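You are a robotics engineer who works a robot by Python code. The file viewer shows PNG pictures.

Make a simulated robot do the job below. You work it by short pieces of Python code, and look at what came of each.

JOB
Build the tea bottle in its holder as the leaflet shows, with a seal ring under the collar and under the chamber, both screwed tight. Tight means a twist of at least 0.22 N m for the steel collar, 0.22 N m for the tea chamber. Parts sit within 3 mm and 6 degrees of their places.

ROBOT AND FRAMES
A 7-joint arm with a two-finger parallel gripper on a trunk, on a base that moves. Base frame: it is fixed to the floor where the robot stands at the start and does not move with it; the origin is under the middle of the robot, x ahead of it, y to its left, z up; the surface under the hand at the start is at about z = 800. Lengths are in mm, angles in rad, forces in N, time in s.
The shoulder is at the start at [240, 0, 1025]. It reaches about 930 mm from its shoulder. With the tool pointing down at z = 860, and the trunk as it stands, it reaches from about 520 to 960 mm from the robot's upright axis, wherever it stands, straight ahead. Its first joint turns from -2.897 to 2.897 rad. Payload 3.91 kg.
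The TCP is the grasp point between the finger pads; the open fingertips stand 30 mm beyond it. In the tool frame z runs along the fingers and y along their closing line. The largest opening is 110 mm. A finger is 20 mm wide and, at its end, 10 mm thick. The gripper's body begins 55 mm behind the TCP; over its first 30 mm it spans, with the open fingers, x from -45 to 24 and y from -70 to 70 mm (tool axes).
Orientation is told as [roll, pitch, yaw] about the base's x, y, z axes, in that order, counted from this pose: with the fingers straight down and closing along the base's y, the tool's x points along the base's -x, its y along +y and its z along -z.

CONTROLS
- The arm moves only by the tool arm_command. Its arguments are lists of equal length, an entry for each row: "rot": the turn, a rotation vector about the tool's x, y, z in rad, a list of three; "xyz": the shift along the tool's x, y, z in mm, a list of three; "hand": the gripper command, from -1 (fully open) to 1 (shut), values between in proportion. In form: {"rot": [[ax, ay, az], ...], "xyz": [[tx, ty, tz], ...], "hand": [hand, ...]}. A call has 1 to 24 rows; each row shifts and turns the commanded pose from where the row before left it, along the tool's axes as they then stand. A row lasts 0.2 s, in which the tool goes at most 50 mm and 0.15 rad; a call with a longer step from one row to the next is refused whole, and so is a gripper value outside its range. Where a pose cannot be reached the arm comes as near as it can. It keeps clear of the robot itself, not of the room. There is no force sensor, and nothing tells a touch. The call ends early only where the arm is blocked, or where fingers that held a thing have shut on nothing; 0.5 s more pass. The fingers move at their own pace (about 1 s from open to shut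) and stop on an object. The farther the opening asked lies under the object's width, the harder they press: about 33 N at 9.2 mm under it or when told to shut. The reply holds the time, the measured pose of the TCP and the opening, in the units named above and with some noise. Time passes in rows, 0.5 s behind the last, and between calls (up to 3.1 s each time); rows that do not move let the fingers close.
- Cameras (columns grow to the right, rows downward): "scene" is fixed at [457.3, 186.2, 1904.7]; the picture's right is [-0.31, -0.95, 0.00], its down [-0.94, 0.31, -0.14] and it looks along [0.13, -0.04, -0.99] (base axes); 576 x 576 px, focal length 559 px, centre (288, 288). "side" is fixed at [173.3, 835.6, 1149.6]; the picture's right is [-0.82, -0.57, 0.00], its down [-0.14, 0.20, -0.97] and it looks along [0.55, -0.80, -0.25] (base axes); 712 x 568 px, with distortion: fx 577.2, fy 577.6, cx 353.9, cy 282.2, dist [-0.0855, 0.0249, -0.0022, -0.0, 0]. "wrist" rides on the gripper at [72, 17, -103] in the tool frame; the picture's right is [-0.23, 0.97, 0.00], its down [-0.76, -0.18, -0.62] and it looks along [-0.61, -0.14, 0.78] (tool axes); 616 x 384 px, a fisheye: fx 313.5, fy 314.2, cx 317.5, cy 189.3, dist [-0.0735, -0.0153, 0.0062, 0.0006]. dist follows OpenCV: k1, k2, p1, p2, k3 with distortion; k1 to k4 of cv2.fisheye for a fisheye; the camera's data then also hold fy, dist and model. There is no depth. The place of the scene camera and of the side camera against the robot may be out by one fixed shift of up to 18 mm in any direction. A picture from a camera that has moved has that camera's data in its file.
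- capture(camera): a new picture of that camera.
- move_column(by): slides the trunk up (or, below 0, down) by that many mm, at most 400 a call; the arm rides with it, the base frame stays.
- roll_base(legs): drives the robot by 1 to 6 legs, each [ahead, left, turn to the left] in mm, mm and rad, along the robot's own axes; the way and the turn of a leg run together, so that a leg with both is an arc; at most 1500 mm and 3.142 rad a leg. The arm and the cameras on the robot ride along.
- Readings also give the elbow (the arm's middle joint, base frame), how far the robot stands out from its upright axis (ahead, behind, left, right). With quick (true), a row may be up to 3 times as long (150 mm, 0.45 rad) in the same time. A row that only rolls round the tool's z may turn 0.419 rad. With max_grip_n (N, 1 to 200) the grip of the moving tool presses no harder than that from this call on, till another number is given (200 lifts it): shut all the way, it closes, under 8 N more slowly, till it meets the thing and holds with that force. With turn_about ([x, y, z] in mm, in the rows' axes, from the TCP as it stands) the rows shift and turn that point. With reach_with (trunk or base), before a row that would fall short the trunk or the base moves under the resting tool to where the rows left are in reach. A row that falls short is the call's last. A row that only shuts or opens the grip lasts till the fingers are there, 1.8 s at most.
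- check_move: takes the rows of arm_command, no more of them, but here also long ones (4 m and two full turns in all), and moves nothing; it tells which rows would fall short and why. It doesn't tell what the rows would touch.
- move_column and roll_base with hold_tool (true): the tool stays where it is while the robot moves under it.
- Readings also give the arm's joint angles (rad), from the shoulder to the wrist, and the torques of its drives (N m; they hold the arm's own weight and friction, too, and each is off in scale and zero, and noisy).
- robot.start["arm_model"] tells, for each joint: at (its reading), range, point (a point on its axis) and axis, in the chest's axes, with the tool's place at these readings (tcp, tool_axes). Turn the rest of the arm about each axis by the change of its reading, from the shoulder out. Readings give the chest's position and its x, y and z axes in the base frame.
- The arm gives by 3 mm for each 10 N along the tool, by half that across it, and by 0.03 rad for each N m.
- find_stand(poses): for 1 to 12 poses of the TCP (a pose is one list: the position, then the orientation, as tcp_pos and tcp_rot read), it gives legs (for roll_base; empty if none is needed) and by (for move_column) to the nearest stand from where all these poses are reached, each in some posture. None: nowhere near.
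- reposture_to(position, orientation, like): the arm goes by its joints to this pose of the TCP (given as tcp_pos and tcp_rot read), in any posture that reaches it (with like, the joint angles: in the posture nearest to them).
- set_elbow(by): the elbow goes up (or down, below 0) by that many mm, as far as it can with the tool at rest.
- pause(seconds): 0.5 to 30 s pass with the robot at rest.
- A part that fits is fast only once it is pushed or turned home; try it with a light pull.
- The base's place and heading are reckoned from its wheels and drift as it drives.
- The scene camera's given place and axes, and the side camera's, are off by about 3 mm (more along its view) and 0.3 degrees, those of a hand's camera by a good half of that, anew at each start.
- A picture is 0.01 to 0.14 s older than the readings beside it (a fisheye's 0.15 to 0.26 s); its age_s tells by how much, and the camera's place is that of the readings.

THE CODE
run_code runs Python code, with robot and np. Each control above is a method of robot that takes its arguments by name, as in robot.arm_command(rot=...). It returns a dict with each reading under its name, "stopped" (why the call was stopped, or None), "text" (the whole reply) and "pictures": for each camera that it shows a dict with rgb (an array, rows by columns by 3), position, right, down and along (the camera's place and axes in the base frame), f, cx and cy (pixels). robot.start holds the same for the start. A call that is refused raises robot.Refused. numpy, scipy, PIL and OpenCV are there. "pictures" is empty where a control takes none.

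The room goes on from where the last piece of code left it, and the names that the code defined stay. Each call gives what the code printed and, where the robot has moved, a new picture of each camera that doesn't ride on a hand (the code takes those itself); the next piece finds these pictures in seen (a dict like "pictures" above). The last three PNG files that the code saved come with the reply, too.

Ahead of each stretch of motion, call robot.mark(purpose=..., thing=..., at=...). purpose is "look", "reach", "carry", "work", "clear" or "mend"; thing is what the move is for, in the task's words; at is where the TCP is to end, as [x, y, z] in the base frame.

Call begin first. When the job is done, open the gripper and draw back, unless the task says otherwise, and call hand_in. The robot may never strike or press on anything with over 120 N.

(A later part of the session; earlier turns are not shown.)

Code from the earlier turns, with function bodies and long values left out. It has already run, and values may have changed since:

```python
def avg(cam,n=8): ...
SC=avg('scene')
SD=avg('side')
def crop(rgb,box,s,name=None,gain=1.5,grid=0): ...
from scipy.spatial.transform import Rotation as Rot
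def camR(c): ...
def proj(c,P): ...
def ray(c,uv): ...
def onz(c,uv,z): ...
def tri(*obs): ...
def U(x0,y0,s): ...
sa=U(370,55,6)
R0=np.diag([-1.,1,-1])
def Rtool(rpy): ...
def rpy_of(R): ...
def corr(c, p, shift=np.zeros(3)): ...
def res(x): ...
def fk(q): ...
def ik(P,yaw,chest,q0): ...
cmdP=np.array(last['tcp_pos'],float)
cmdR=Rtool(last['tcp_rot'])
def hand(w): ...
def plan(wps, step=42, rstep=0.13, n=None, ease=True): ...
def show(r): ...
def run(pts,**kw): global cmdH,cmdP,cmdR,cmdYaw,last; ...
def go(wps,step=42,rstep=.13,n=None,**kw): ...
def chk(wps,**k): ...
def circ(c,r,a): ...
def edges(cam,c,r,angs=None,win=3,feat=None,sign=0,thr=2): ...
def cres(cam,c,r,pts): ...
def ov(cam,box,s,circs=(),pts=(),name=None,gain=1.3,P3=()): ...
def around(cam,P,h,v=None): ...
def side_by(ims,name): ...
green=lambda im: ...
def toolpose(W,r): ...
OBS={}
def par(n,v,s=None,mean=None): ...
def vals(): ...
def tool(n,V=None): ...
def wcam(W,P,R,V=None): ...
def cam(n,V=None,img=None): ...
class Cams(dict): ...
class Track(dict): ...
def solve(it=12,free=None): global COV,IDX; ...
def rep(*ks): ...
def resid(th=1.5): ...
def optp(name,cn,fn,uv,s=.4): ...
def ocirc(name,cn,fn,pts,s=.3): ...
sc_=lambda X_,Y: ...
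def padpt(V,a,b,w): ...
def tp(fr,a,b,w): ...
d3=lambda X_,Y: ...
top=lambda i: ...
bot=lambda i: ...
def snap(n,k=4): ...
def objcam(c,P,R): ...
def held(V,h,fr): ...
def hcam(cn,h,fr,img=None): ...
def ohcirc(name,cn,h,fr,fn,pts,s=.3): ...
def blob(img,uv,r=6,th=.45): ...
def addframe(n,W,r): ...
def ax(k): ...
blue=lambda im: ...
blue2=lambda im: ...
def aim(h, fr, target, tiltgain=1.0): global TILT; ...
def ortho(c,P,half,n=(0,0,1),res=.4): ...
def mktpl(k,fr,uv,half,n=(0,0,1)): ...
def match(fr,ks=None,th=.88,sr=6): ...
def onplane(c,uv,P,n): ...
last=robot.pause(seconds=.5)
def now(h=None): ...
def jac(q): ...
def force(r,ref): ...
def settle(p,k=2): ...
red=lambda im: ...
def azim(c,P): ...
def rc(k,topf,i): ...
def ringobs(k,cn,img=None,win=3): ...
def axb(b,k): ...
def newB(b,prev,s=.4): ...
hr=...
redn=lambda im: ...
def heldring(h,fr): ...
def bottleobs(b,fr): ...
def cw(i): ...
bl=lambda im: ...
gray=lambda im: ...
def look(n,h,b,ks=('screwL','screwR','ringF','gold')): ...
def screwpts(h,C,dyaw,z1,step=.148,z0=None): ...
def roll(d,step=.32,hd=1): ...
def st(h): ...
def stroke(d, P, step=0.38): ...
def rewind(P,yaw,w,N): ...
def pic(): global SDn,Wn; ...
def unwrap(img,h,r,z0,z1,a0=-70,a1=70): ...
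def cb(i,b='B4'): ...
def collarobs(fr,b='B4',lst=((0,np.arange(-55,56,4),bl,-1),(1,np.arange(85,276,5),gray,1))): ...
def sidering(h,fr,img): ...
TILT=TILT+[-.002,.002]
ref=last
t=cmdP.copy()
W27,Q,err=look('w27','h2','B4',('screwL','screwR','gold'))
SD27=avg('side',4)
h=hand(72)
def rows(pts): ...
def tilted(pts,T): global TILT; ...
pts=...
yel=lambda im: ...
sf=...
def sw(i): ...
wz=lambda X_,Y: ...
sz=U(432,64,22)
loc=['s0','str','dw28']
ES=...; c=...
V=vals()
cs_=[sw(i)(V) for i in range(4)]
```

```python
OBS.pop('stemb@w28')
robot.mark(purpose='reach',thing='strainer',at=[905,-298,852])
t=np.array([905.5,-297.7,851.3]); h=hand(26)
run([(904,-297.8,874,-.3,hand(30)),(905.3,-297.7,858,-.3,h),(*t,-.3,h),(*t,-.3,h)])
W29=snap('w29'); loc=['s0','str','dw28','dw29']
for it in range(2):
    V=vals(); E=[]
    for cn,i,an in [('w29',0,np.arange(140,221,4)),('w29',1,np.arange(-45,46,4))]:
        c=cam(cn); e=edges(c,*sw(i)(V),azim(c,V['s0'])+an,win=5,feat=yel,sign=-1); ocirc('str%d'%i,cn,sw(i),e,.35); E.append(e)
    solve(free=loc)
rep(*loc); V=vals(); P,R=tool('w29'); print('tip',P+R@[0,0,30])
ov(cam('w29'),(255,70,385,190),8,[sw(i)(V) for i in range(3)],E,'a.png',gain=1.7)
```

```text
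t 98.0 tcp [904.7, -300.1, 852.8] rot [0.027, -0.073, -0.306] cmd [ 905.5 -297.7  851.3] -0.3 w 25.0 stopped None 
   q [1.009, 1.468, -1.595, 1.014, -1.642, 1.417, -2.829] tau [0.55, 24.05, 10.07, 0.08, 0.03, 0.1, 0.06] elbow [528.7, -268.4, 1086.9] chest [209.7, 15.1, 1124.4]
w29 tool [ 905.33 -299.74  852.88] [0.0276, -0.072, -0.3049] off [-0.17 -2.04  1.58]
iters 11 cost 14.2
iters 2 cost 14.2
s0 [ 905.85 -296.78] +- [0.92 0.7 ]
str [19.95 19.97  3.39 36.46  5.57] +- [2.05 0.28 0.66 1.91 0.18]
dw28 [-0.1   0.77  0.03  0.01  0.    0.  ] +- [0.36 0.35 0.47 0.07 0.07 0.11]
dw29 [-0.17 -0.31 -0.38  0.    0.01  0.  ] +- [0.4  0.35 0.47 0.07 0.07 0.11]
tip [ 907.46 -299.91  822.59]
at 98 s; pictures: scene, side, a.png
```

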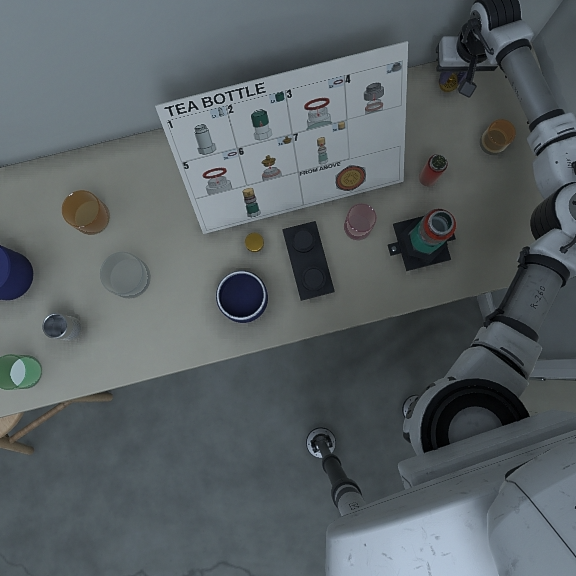

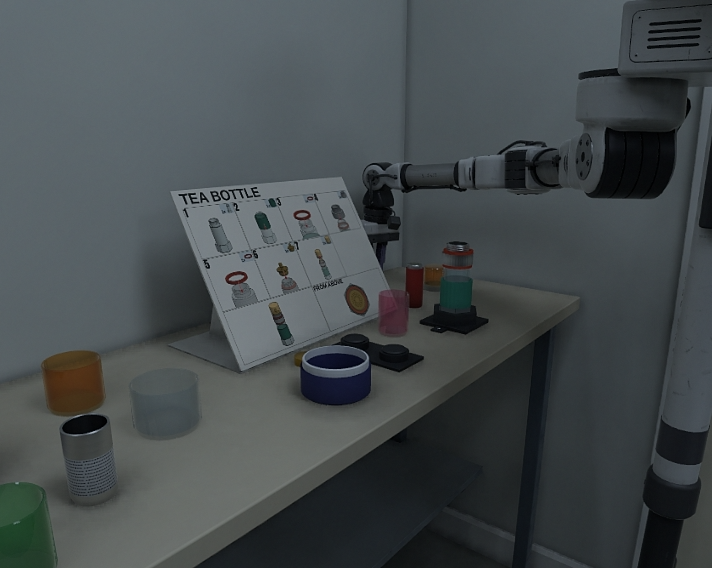

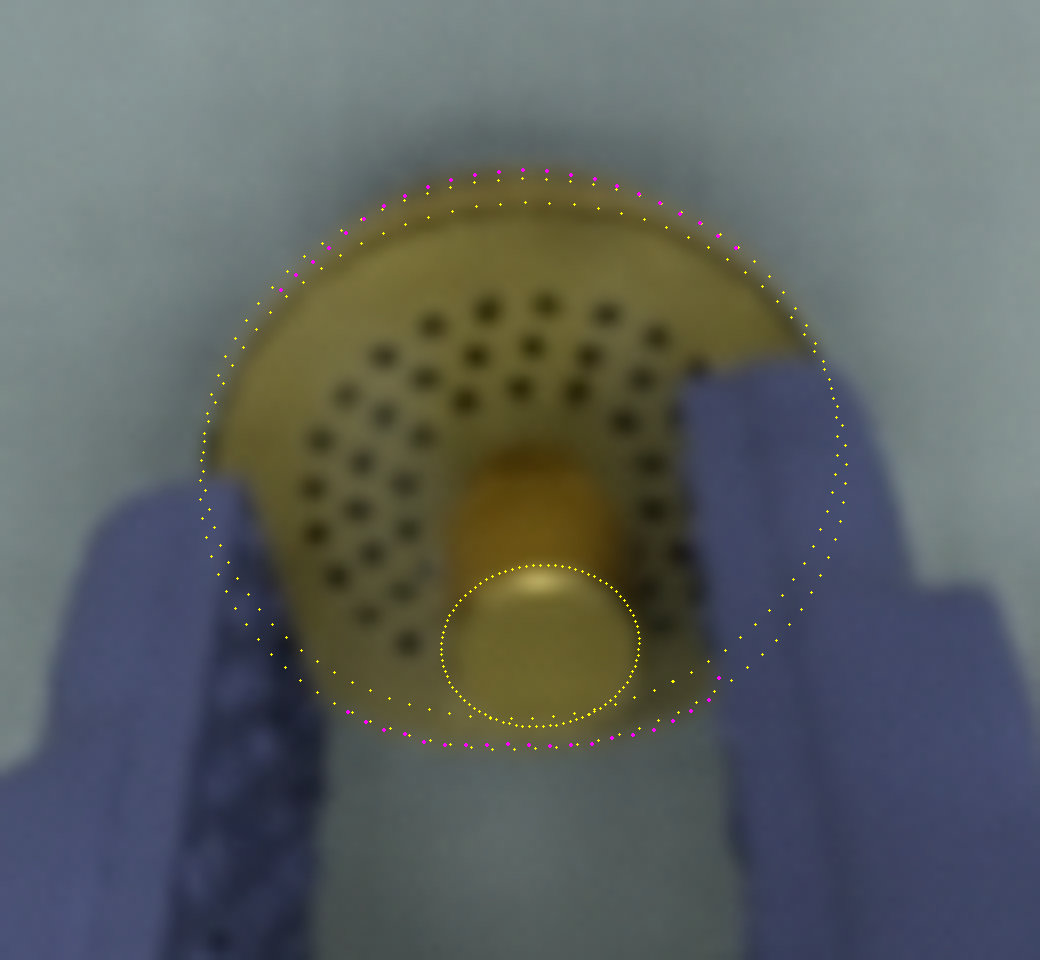

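```python
t=cmdP+[-.8,2.2,.3]
run([(*t,-.3,hand(26)),(*t,-.3,1)],max_grip_n=16)
W30=snap('w30'); assert 6<last['grip_width']<14
robot.mark(purpose='carry',thing='strainer',at=[606,-130,993])
run(settle(plan([(t[0]-4,t[1],900,-.3,1),(800,-270,1000,-.3,1),(660,-170,1040,-.3,1),(607.5,-129.5,1018,-.3,1)])))
W31=snap('w31'); SD31=avg('side',8); SC31=avg('scene',4); match('w31',['screwL','screwR','gold'])
side_by([crop(W30['rgb'],(240,40,400,200),4.5),crop(W31['rgb'],(240,40,400,200),4.5)],'a.png')
crop(SD31['rgb'],(432,205,487,275),14,'b.png',gain=2)
```

```text
t 99.3 tcp [904.1, -297.7, 853.1] rot [0.026, -0.072, -0.303] cmd [ 904.7 -295.5  851.6] -0.3 w 10.9 stopped None 
   q [1.014, 1.47, -1.597, 1.031, -1.644, 1.417, -2.817] tau [0.87, 23.75, 10.48, -0.24, 0.04, -0.03, 0.07] elbow [528.5, -271.4, 1085.7] chest [209.7, 15.1, 1124.4]
w30 tool [ 904.12 -297.62  853.24] [0.0263, -0.0722, -0.3031] off [-0.58 -2.12  1.64]
t 102.2 tcp [607.9, -131.5, 1016.6] rot [0.024, -0.079, -0.305] cmd [ 607.5 -129.5 1018. ] -0.3 w 10.9 stopped None 
   q [1.682, 1.669, -1.29, 2.384, -1.354, 1.63, -2.112] tau [0.46, 12.12, 9.32, -2.91, 0.05, 0.12, 0.06] elbow [302.6, -342.6, 1169.7] chest [209.7, 15.0, 1123.9]
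w31 tool [ 607.82 -131.32 1016.93] [0.0241, -0.0789, -0.3039] off [ 0.32 -1.82 -1.07]
   screwL 0.98 [-0.62  1.2   0.  ]
   screwR 0.99 [-0.6   0.88  0.  ]
   gold 0.99 [0.36 2.21 0.  ]
at 102 s; pictures: scene, side, a.png, b.png
```

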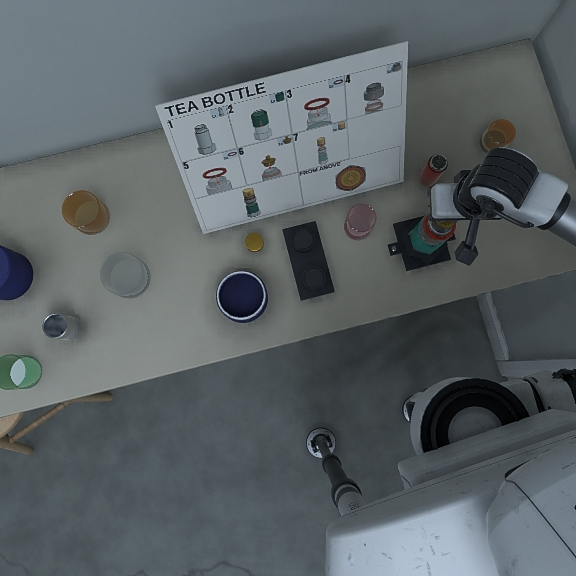

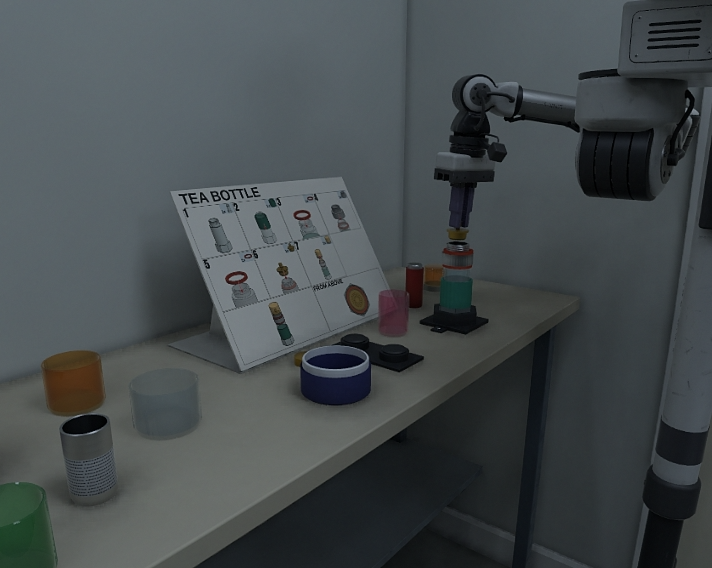

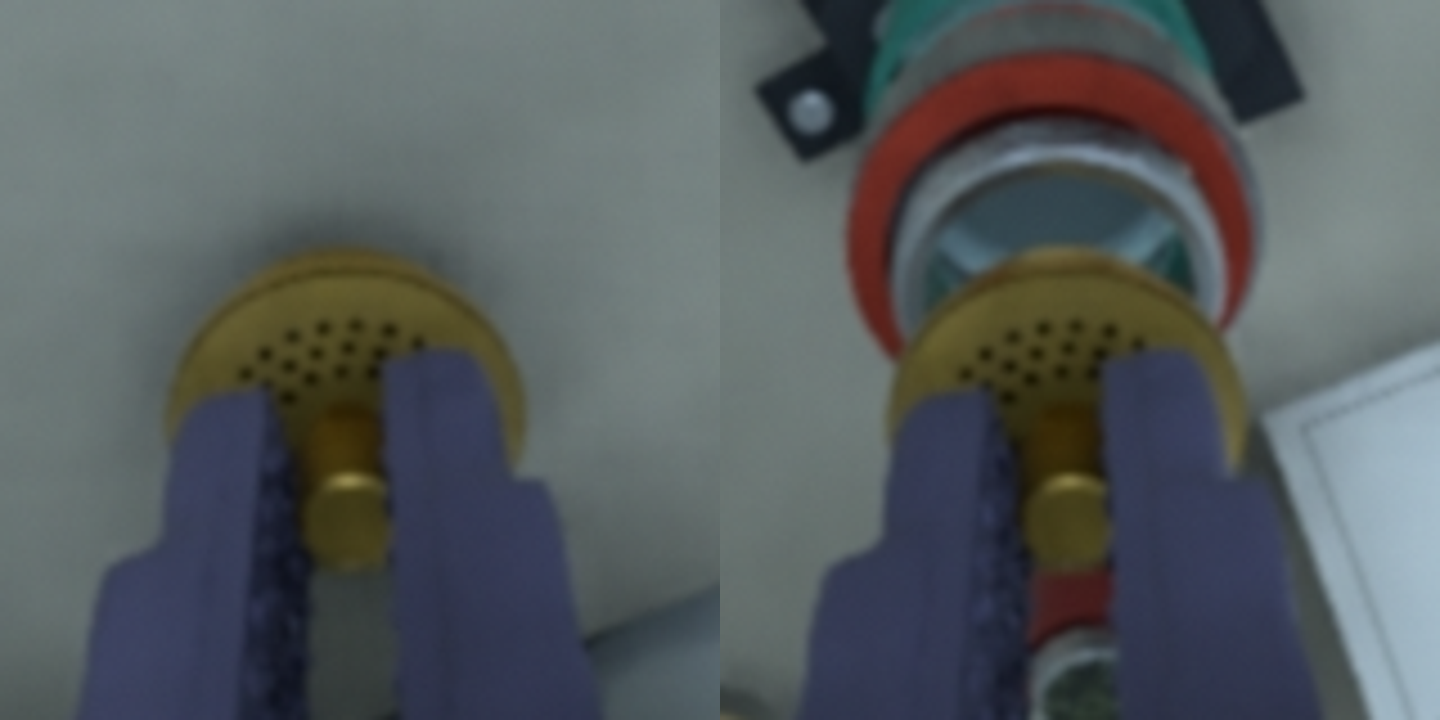

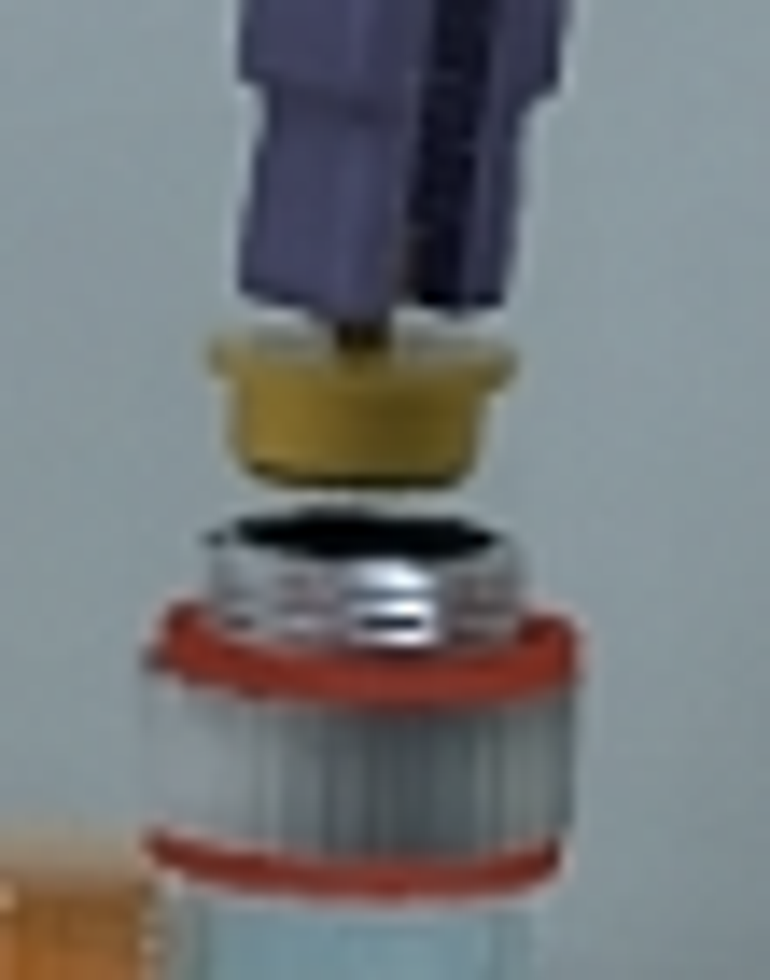

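```python
OBS.pop('str1@w28'); OBS.pop('str1@w29')
V=vals(); P,R=tool('w30'); rv=Rot.from_matrix(R.T@Rot.from_euler('z',-.3).as_matrix()@R0.T).as_rotvec()
par('hk',[*(R.T@(np.array([906.5,-297.6,800])-P)),rv[0],rv[1]],[4,2,1,.004,.015]); OBS['hkz']=lambda V,C:(held(V,'hk','w30')[0][2]-V['tz'][0])/.4
OBS['hky']=lambda V,C:V['hk'][1]/.25
k31=lambda X_,Y:U(240,40,4.5)(X_-720,Y); d31=U(432,205,14)
def hp(h,fr,fz):
    def f(V): Q,Rh=held(V,h,fr); return Q+Rh[:,2]*fz(V)
    return f
optp('hktop','w31',hp('hk','w31',lambda V:V['str'][3]),k31(1070,523),.7)
optp('hkfl','sd',hp('hk','w31',lambda V:V['str'][0]),d31(364,353),.3); optp('hkbt','sd',hp('hk','w31',lambda V:2),d31(354,458),.35)
newB('B5','B4',.5); loc=['hk','B5','dw31','dw30','str','s0','dw28','dw29']; solve(free=loc)
for it in range(2):
    V=vals(); c=hcam('w31','hk','w31',W30); a=azim(c,[0,0]); z,r=sf[0](V)
    e=edges(c,[0,0,z],r,a+np.r_[-100:-59:4,60:85:4],win=3,feat=yel,sign=-1); ohcirc('hk0','w31','hk','w31',sf[0],e,.4)
    Eb=collarobs('w31','B5',((1,np.arange(-85,86,5),gray,1),))
    solve(free=loc)
rep(*loc); V=vals(); Q,Rh=held(V,'hk','w31'); print('strainer',Q,Rh[:2,2]*100,'err',V['B5']-Q[:2])
cs=[cb(1,'B5')(V),(Q+[0,0,V['str'][0]],V['str'][1]),(Q+[0,0,2],16.3)]
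side_by([ov(cam('w31'),(255,45,385,175),6,cs,[e]+Eb),ov(cam('sd',img=SD31),(435,215,480,267),15,cs,gain=2)],'a.png')
```

```text
iters 11 cost 13.2
iters 10 cost 15.8
iters 3 cost 15.6
hk [ 0.65 -0.66 53.58  0.02  0.07] +- [0.59 0.16 0.44 0.   0.01]
B5 [ 608.92 -130.49] +- [0.32 0.27]
dw31 [ 0.41 -0.65 -0.43 -0.09 -0.03  0.03] +- [0.27 0.27 0.36 0.06 0.06 0.07]
dw30 [ 0.    0.   -0.05  0.    0.    0.  ] +- [0.55 0.55 0.43 0.07 0.07 0.11]
str [17.86 20.33  2.5  35.18  5.61] +- [0.93 0.15 1.   0.91 0.16]
s0 [ 906.61 -297.37] +- [0.52 0.43]
dw28 [ 0.04  0.52 -0.1   0.01  0.    0.  ] +- [0.38 0.34 0.48 0.07 0.07 0.11]
dw29 [-0.54 -0.17 -0.34 -0.    0.01  0.  ] +- [0.41 0.37 0.47 0.07 0.07 0.11]
strainer [ 611.87 -132.52  963.03] [-0.46  0.37] err [-2.94  2.03]
at 102 s; pictures: a.png
```

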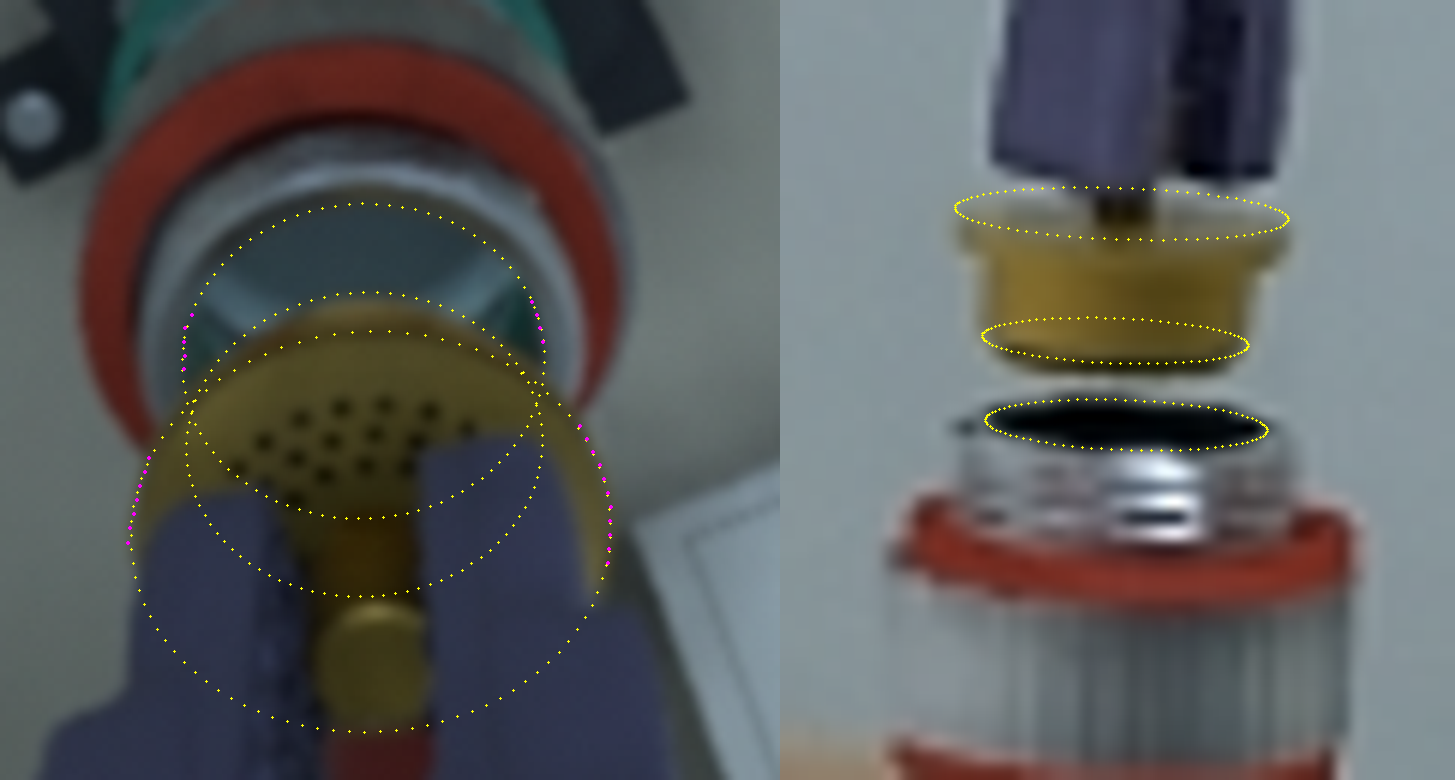

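```python
t=cmdP+[-2.6,1.7,-5.5]
run(settle(np.array([(t[0],t[1],t[2]+2,-.3,1),(*t,-.3,1)]),1))
W32,Q,err=look('w32','hk','B5',('screwL','screwR','gold')); SD32=avg('side',6); V=vals()
cs=[cb(1,'B5')(V),(Q+[0,0,V['str'][0]],V['str'][1]),(Q+[0,0,2],16.3)]
side_by([ov(cam('w32'),(255,45,385,175),6,cs),ov(cam('sd',img=SD32),(435,215,480,267),15,gain=2)],'a.png')
if np.linalg.norm(err)<1.6:
    ref=last; t=cmdP+[*(err*.7),0]; dz=Q[2]-951
    run([(t[0],t[1],t[2]-d,-.3,1) for d in (.5,dz/2,dz,dz)])
    W33,Q,err=look('w33','hk','B5',('screwL','screwR','gold')); print(force(last,ref)); SD33=avg('side',4); V=vals()
    cs=[(Q+[0,0,V['str'][0]],V['str'][1])]
    side_by([ov(cam('w33'),(255,45,385,175),6,cs),ov(cam('sd',img=SD33),(435,215,480,267),15,gain=2)],'b.png')
```

```text
t 102.9 tcp [604.3, -129.0, 1012.5] rot [0.024, -0.077, -0.305] cmd [ 604.9 -127.8 1012.5] -0.3 w 10.9 stopped None 
   q [1.688, 1.662, -1.299, 2.396, -1.36, 1.625, -2.105] tau [0.69, 12.36, 9.22, -2.5, -0.15, -0.04, 0.1] elbow [302.4, -341.1, 1163.9] chest [209.8, 15.1, 1123.9]
w32 tool [ 604.95 -129.17 1012.56] [0.0244, -0.0767, -0.3051] off [ 0.05 -1.37  0.06]
   screwL 0.98 [-0.12  1.6   0.  ]
   screwR 0.99 [-0.45  1.61  0.  ]
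   gold 0.99 [0.12 0.87 0.  ]
iters 2 cost 1.6
   part [ 608.57 -130.74  959.38] lean% [-0.23  0.23] err [0.35 0.25]
t 103.9 tcp [605.4, -129.2, 1003.9] rot [0.024, -0.077, -0.305] cmd [ 605.15 -127.63 1004.12] -0.3 w 10.9 stopped None 
   q [1.688, 1.655, -1.318, 2.403, -1.381, 1.616, -2.103] tau [0.9, 12.04, 9.32, -2.2, -0.09, -0.09, 0.06] elbow [302.7, -344.1, 1161.8] chest [209.7, 15.0, 1123.9]
w33 tool [ 604.92 -129.48 1004.53] [0.024, -0.0761, -0.304] off [-0.22 -1.86  0.41]
   screwL 0.99 [-0.59 -0.58 -0.  ]
   screwR 0.98 [-0.53 -0.43 -0.  ]
   gold 0.99 [-0.68 -1.63 -0.  ]
iters 2 cost 0.5
   part [ 608.72 -129.5   951.37] lean% [-0.18  0.06] err [ 0.2 -1. ]
[-0.2   0.34  0.11]
at 104 s; pictures: scene, side, a.png, b.png
```

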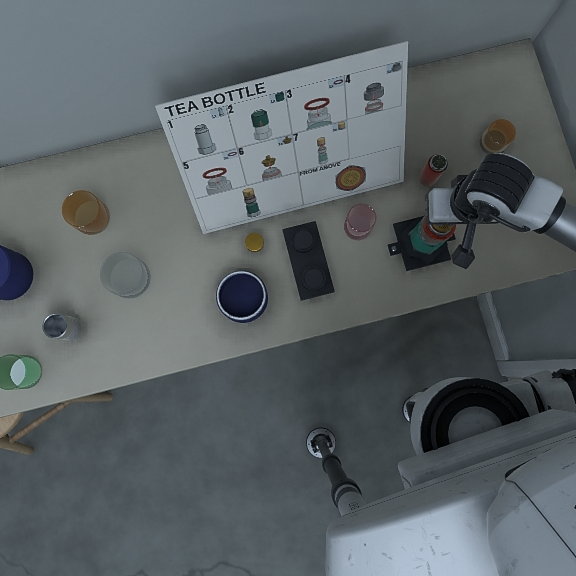

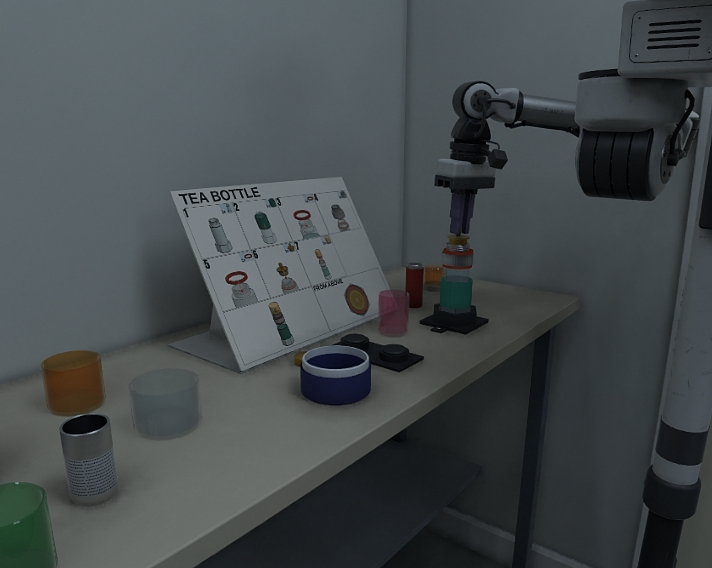

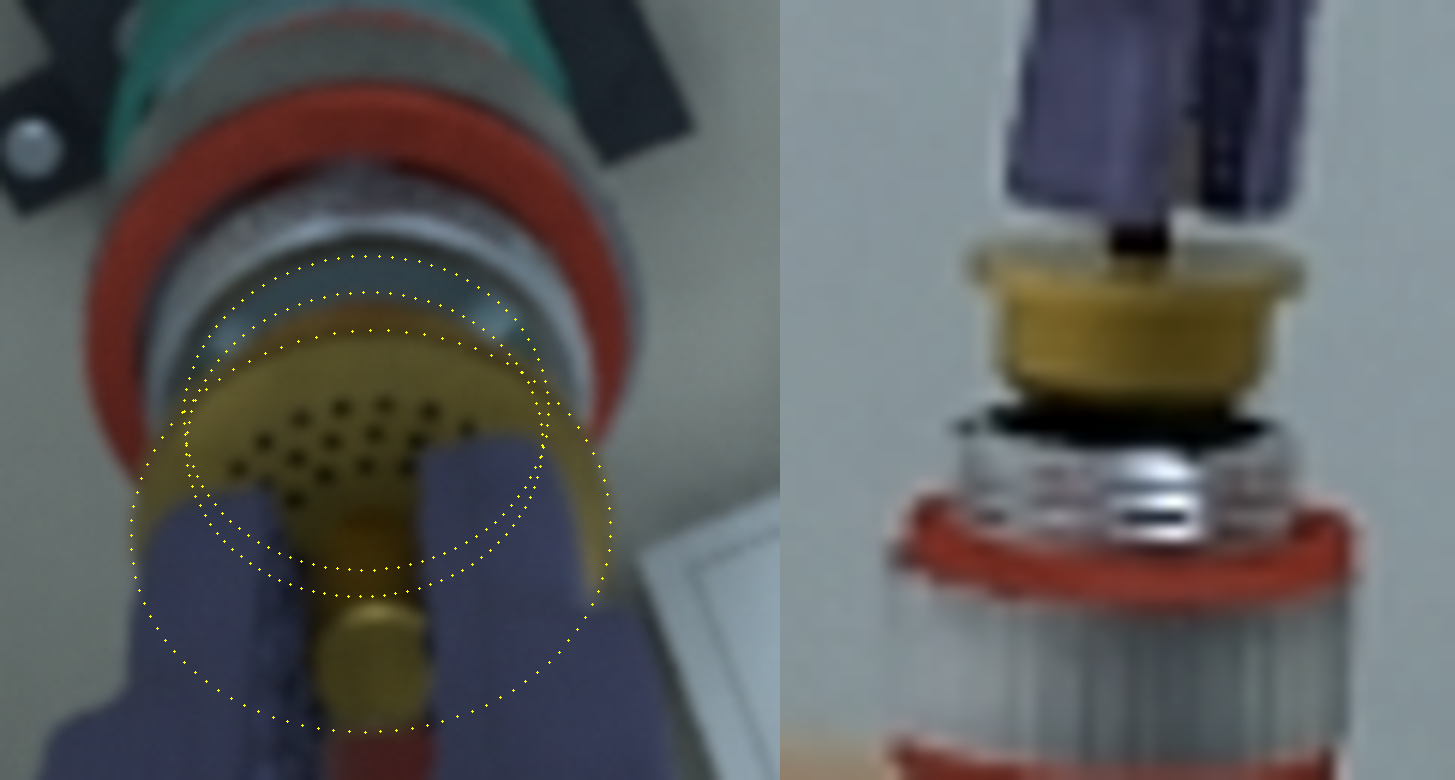

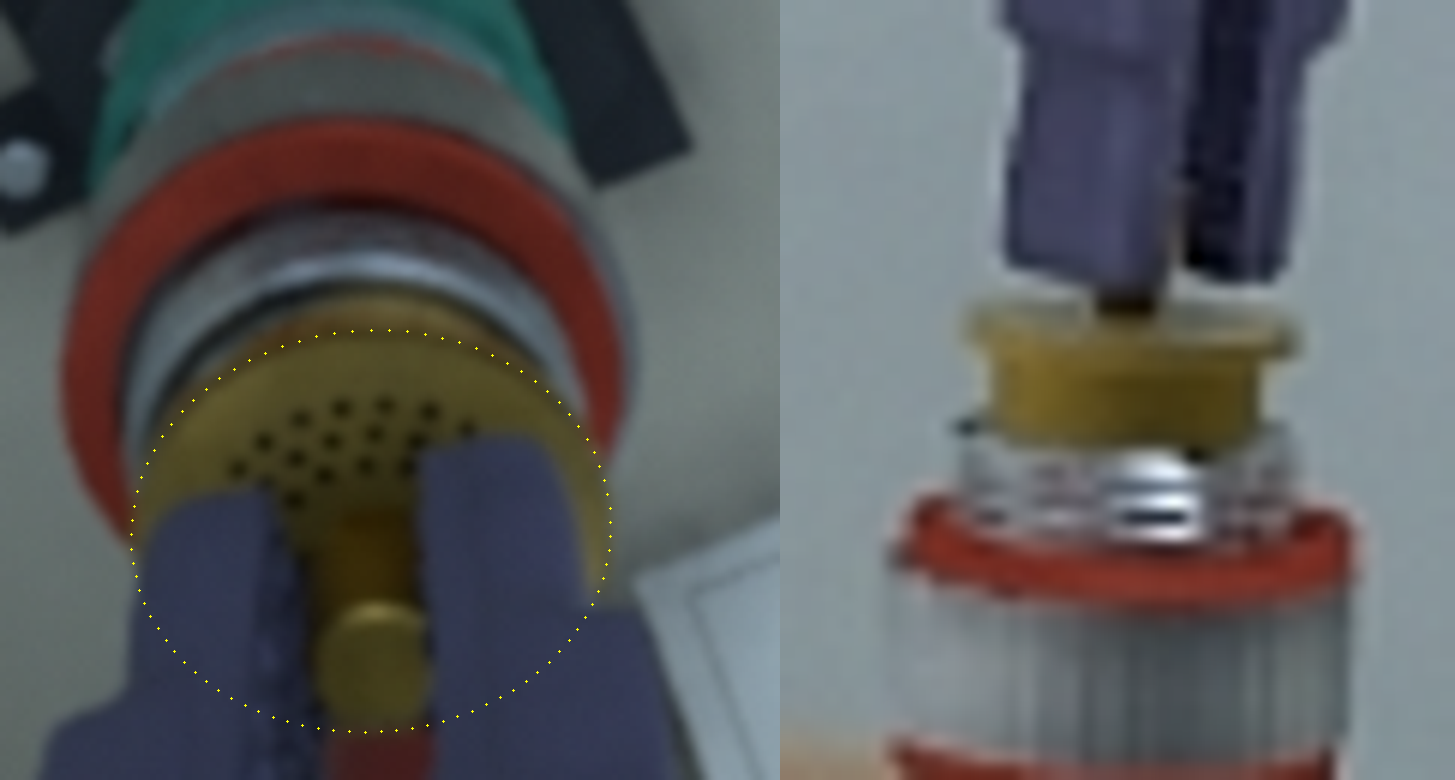

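```python
ref=last; t=cmdP+[0,-.5,0]
run([(t[0],t[1],t[2]-d,-.3,1) for d in (4,8,11.5,14,14)])
W34,Q,err=look('w34','hk','B5',('screwL','screwR','gold')); print(force(last,ref)); SD34=avg('side',6); V=vals()
cs=[(Q+[0,0,V['str'][0]],V['str'][1])]
side_by([ov(cam('w34'),(255,45,385,175),6,cs),ov(cam('sd',img=SD34),(435,215,480,267),15,gain=2)],'b.png'); print(V['chambertop'])
```

```text
t 105.0 tcp [605.0, -129.6, 994.5] rot [0.022, -0.081, -0.305] cmd [ 605.15 -128.13  990.12] -0.3 w 10.9 stopped None 
   q [1.688, 1.642, -1.349, 2.412, -1.415, 1.602, -2.1] tau [0.79, 11.08, 5.73, -1.58, 0.1, 0.02, 0.05] elbow [302.7, -344.5, 1158.2] chest [209.2, 15.3, 1124.2]
w34 tool [ 605.16 -129.31  994.46] [0.024, -0.08, -0.3047] off [ 0.01 -1.19  4.34]
   screwL 0.98 [0.31 0.02 0.  ]
   screwR 0.98 [ 0.3  -0.19  0.  ]
   gold 0.98 [0.66 0.17 0.  ]
iters 1 cost 0.2
   part [ 608.61 -129.75  940.79] lean% [-0.48  0.26] err [ 0.31 -0.74]
[  0.06   0.14 -11.27]
[ 758.69 -341.3   853.18]
at 105 s; pictures: scene, side, b.png
```

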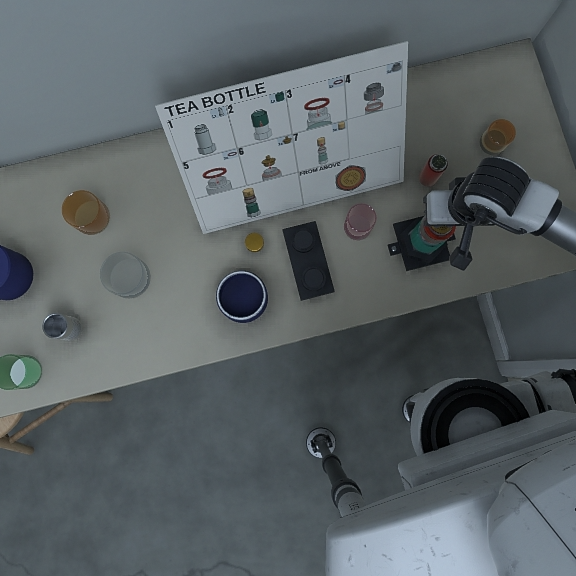

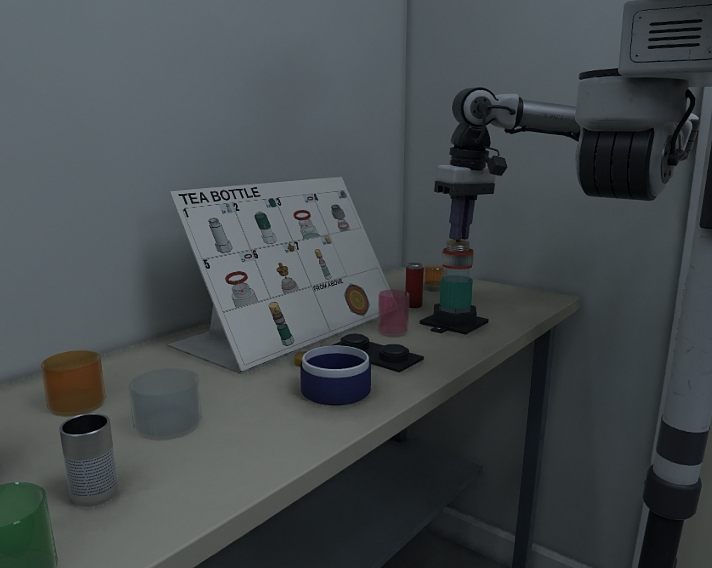

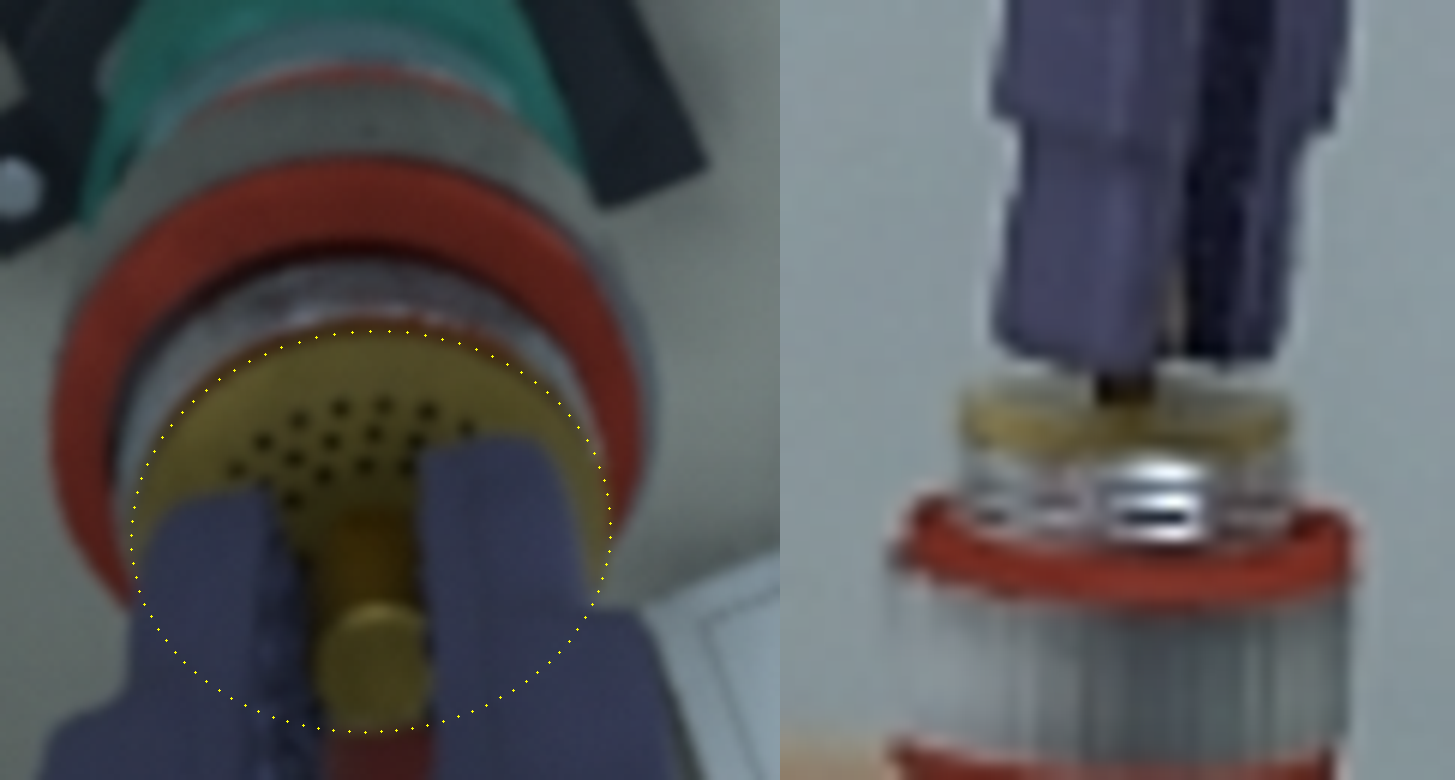

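```python
robot.mark(purpose='clear',thing='strainer',at=[605,-129,1025])
h=hand(30); t=cmdP+[0,-.3,2.8]
run([(*t,-.3,1),(*t,-.3,h)])
robot.mark(purpose='reach',thing='tea chamber',at=[759,-341,850])
pts=settle(tilted(plan([(t[0],t[1],1018,-.3,hand(40)),(650,-190,1028,-.3,hand(70)),(735,-315,970,-.3,hand(80)),(758.7,-340.5,905,-.3,hand(80))]),[0,0]),1)
run(pts); W35=snap('w35'); SC35=avg('scene',6); SD35=avg('side',6)
side_by([crop(SD35['rgb'],(430,222,485,325),9,gain=2),crop(W35['rgb'],(250,25,390,175),6.2,gain=1.6)],'b.png')
crop(SC35['rgb'],(395,195,470,270),12,'a.png',gain=1.8)
```

```text
t 105.9 tcp [605.6, -129.7, 992.4] rot [0.024, -0.082, -0.305] cmd [ 605.15 -128.43  992.92] -0.3 w 29.9 stopped None 
   q [1.689, 1.642, -1.349, 2.416, -1.417, 1.602, -2.098] tau [0.99, 12.02, 9.66, -2.24, -0.01, 0.06, 0.06] elbow [301.2, -345.6, 1156.6] chest [209.7, 15.1, 1123.9]
t 108.3 tcp [757.0, -344.1, 908.6] rot [0.001, -0.001, -0.305] cmd [ 758.7 -340.5  905. ] -0.3 w 79.4 stopped None 
   q [1.431, 1.543, -1.569, 1.504, -1.597, 1.571, -2.765] tau [1.14, 19.87, 11.81, -0.28, -0.06, 0.01, 0.11] elbow [392.8, -334.9, 1115.9] chest [209.8, 15.1, 1123.9]
w35 tool [ 756.04 -344.56  907.66] [0.0023, 0.0008, -0.3041] off [-2.66 -4.06  2.66]
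at 108 s; pictures: scene, side, b.png, a.png
```

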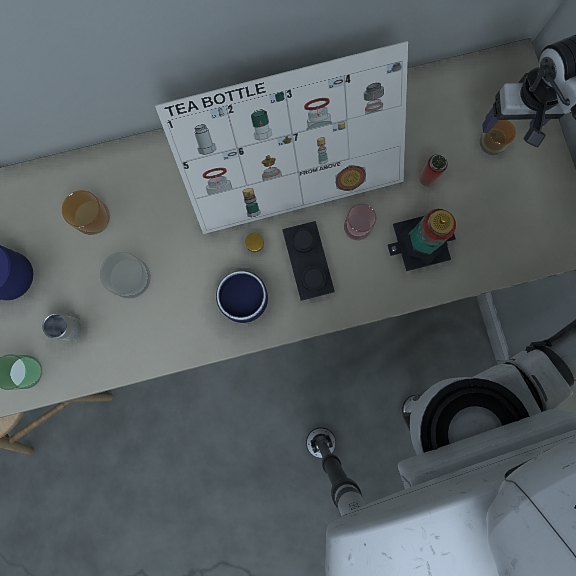

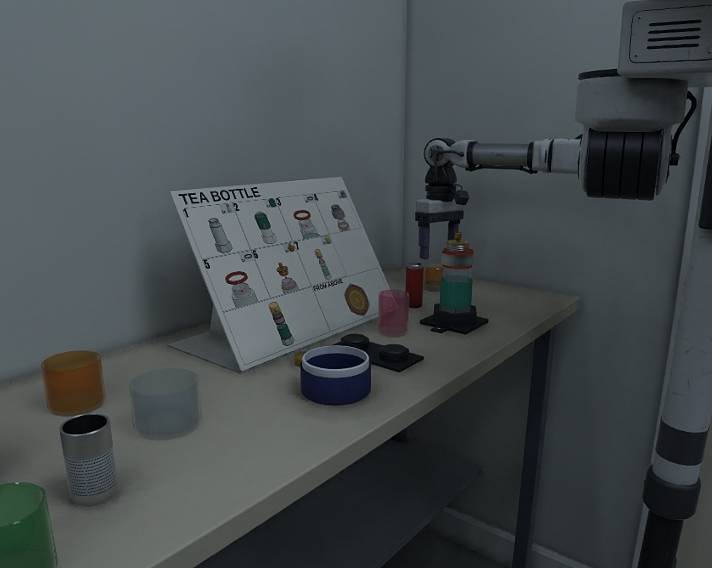

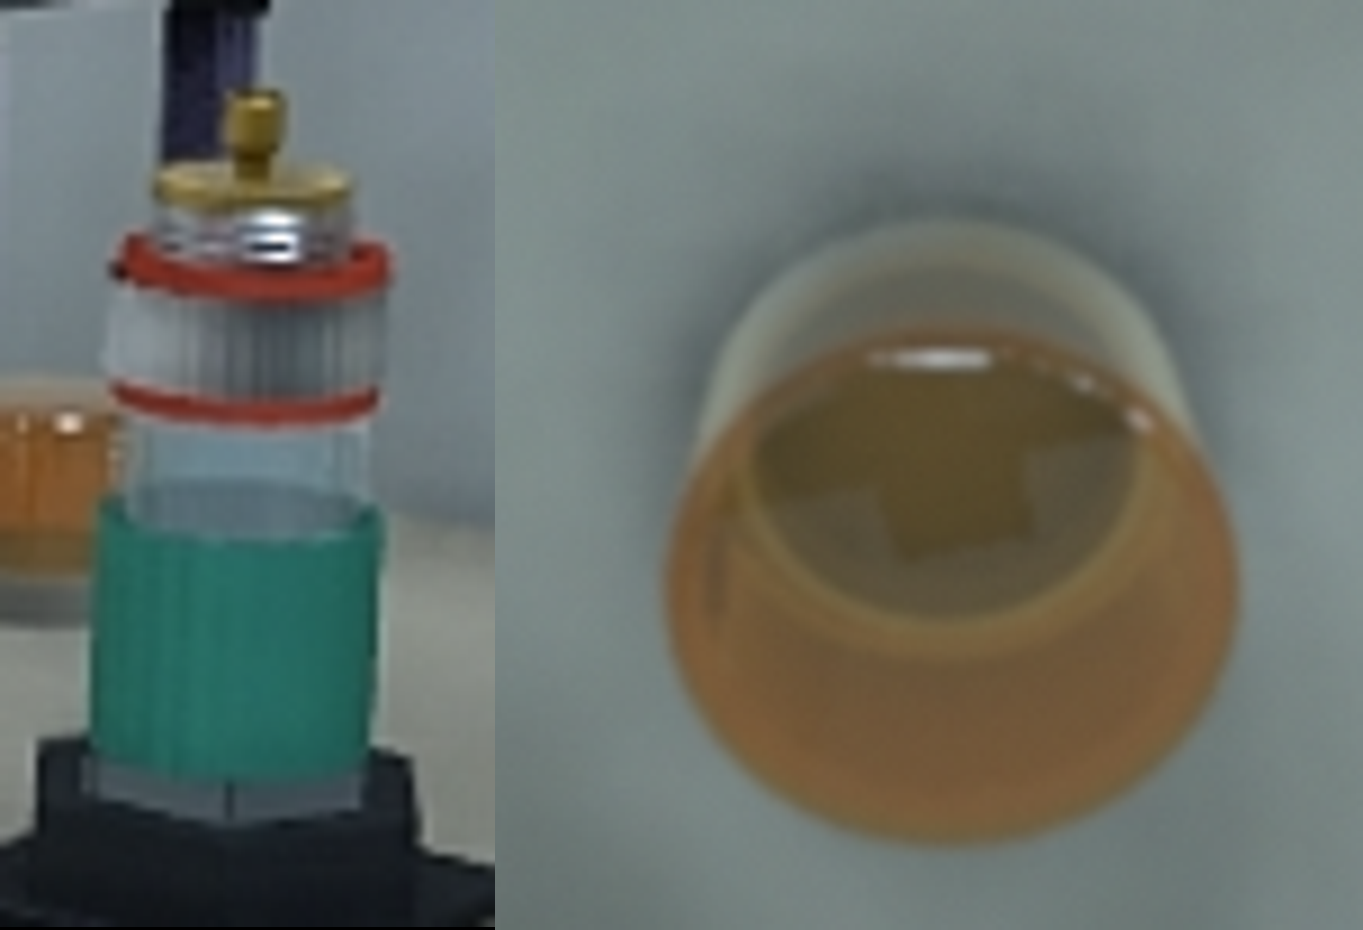

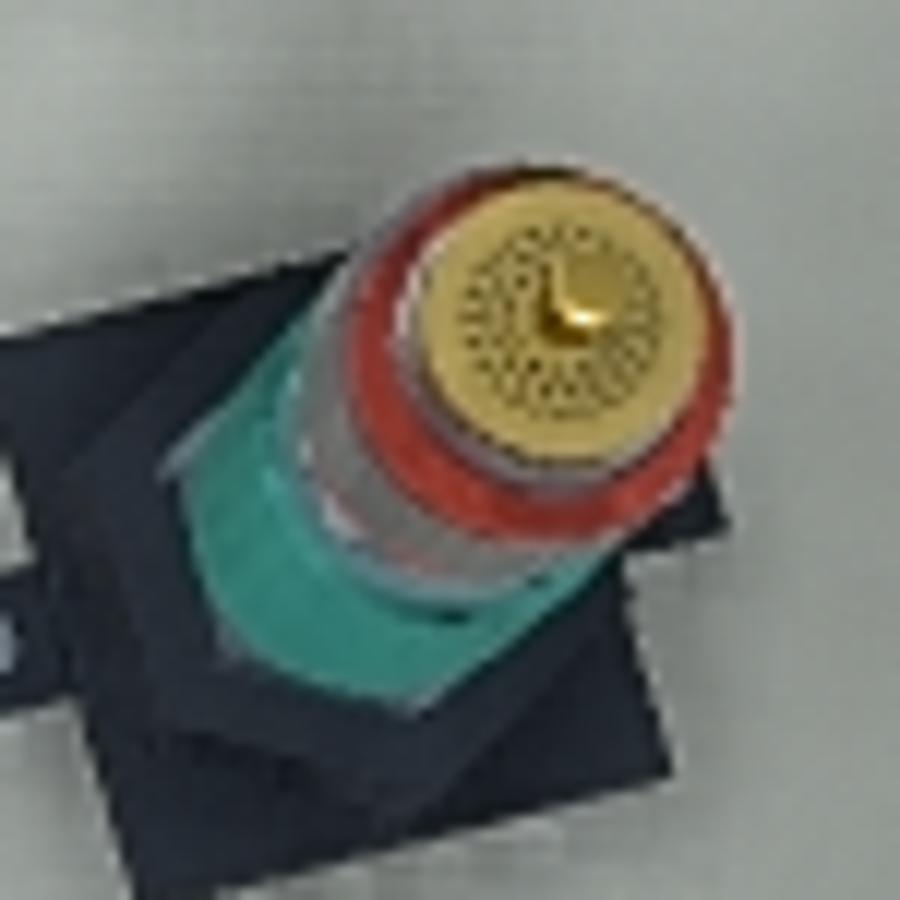

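```python
org=lambda im: im[...,0]-im[...,2]
par('m0',[758.7,-341.3]); par('ch',[54,26.5,27.5,22],[5,3,3,3])
mf=[lambda V:(V['ch'][0],V['ch'][1]),lambda V:(0,V['ch'][2]),lambda V:(0,V['ch'][3])]
def mw(i): return lambda V:([V['m0'][0],V['m0'][1],V['tz'][0]+mf[i](V)[0]],mf[i](V)[1])
OBS['mtop']=lambda V,C:(V['chambertop']-mw(0)(V)[0])/1.5
optp('mt','w35',lambda V:mw(0)(V)[0],U(250,25,6.2)(953-495,605),3)
loc=['m0','ch','dw35']; solve(free=loc)
for it in range(3):
    V=vals(); EM={}
    for cn,i,an,ft,sg in [('w35',0,np.arange(0,360,5),org,-1),('w35',1,np.arange(-60,61,5),gray,-1),('w35',2,np.arange(110,251,5),gray,1),('sc',0,np.arange(95,266,8),org,-1),('sc',1,np.arange(-40,60,8),gray,1)]:
        c=cam(cn); e=edges(c,*mw(i)(V),azim(c,V['m0'])+an,win=(6 if it==0 else 3) if cn!='sc' else 2,feat=ft,sign=sg,thr=1); ocirc('ch%d'%i,cn,mw(i),e,.4); EM.setdefault(cn,[]).append(e)
    solve(free=loc)
rep(*loc); V=vals(); cs_=[mw(i)(V) for i in range(3)]; print(tool('w35')[0]); now()
side_by([ov(cam('w35'),(270,50,380,170),7,cs_,EM['w35'],gain=1.7),ov(cam('sc'),(476,114,522,160),10,cs_,EM['sc'],gain=2),ov(cam('sd'),(420,258,450,295),10,cs_,gain=2)],'a.png')
```

```text
iters 2 cost 0.5
iters 11 cost 23.5
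iters 10 cost 26.2
iters 11 cost 27.3
m0 [ 758.91 -341.83] +- [0.48 0.47]
ch [53.8  26.37 24.13 20.44] +- [1.11 0.23 0.43 0.58]
dw35 [-0.75  0.44 -0.03  0.02  0.03  0.  ] +- [0.41 0.37 0.5  0.07 0.07 0.11]
[ 755.3  -344.12  907.64]
   now tool [ 756.04 -344.56  907.66] off [-2.66 -4.06  2.66] rot [0.0023, 0.0008, -0.3041]
at 108 s; pictures: a.png
```

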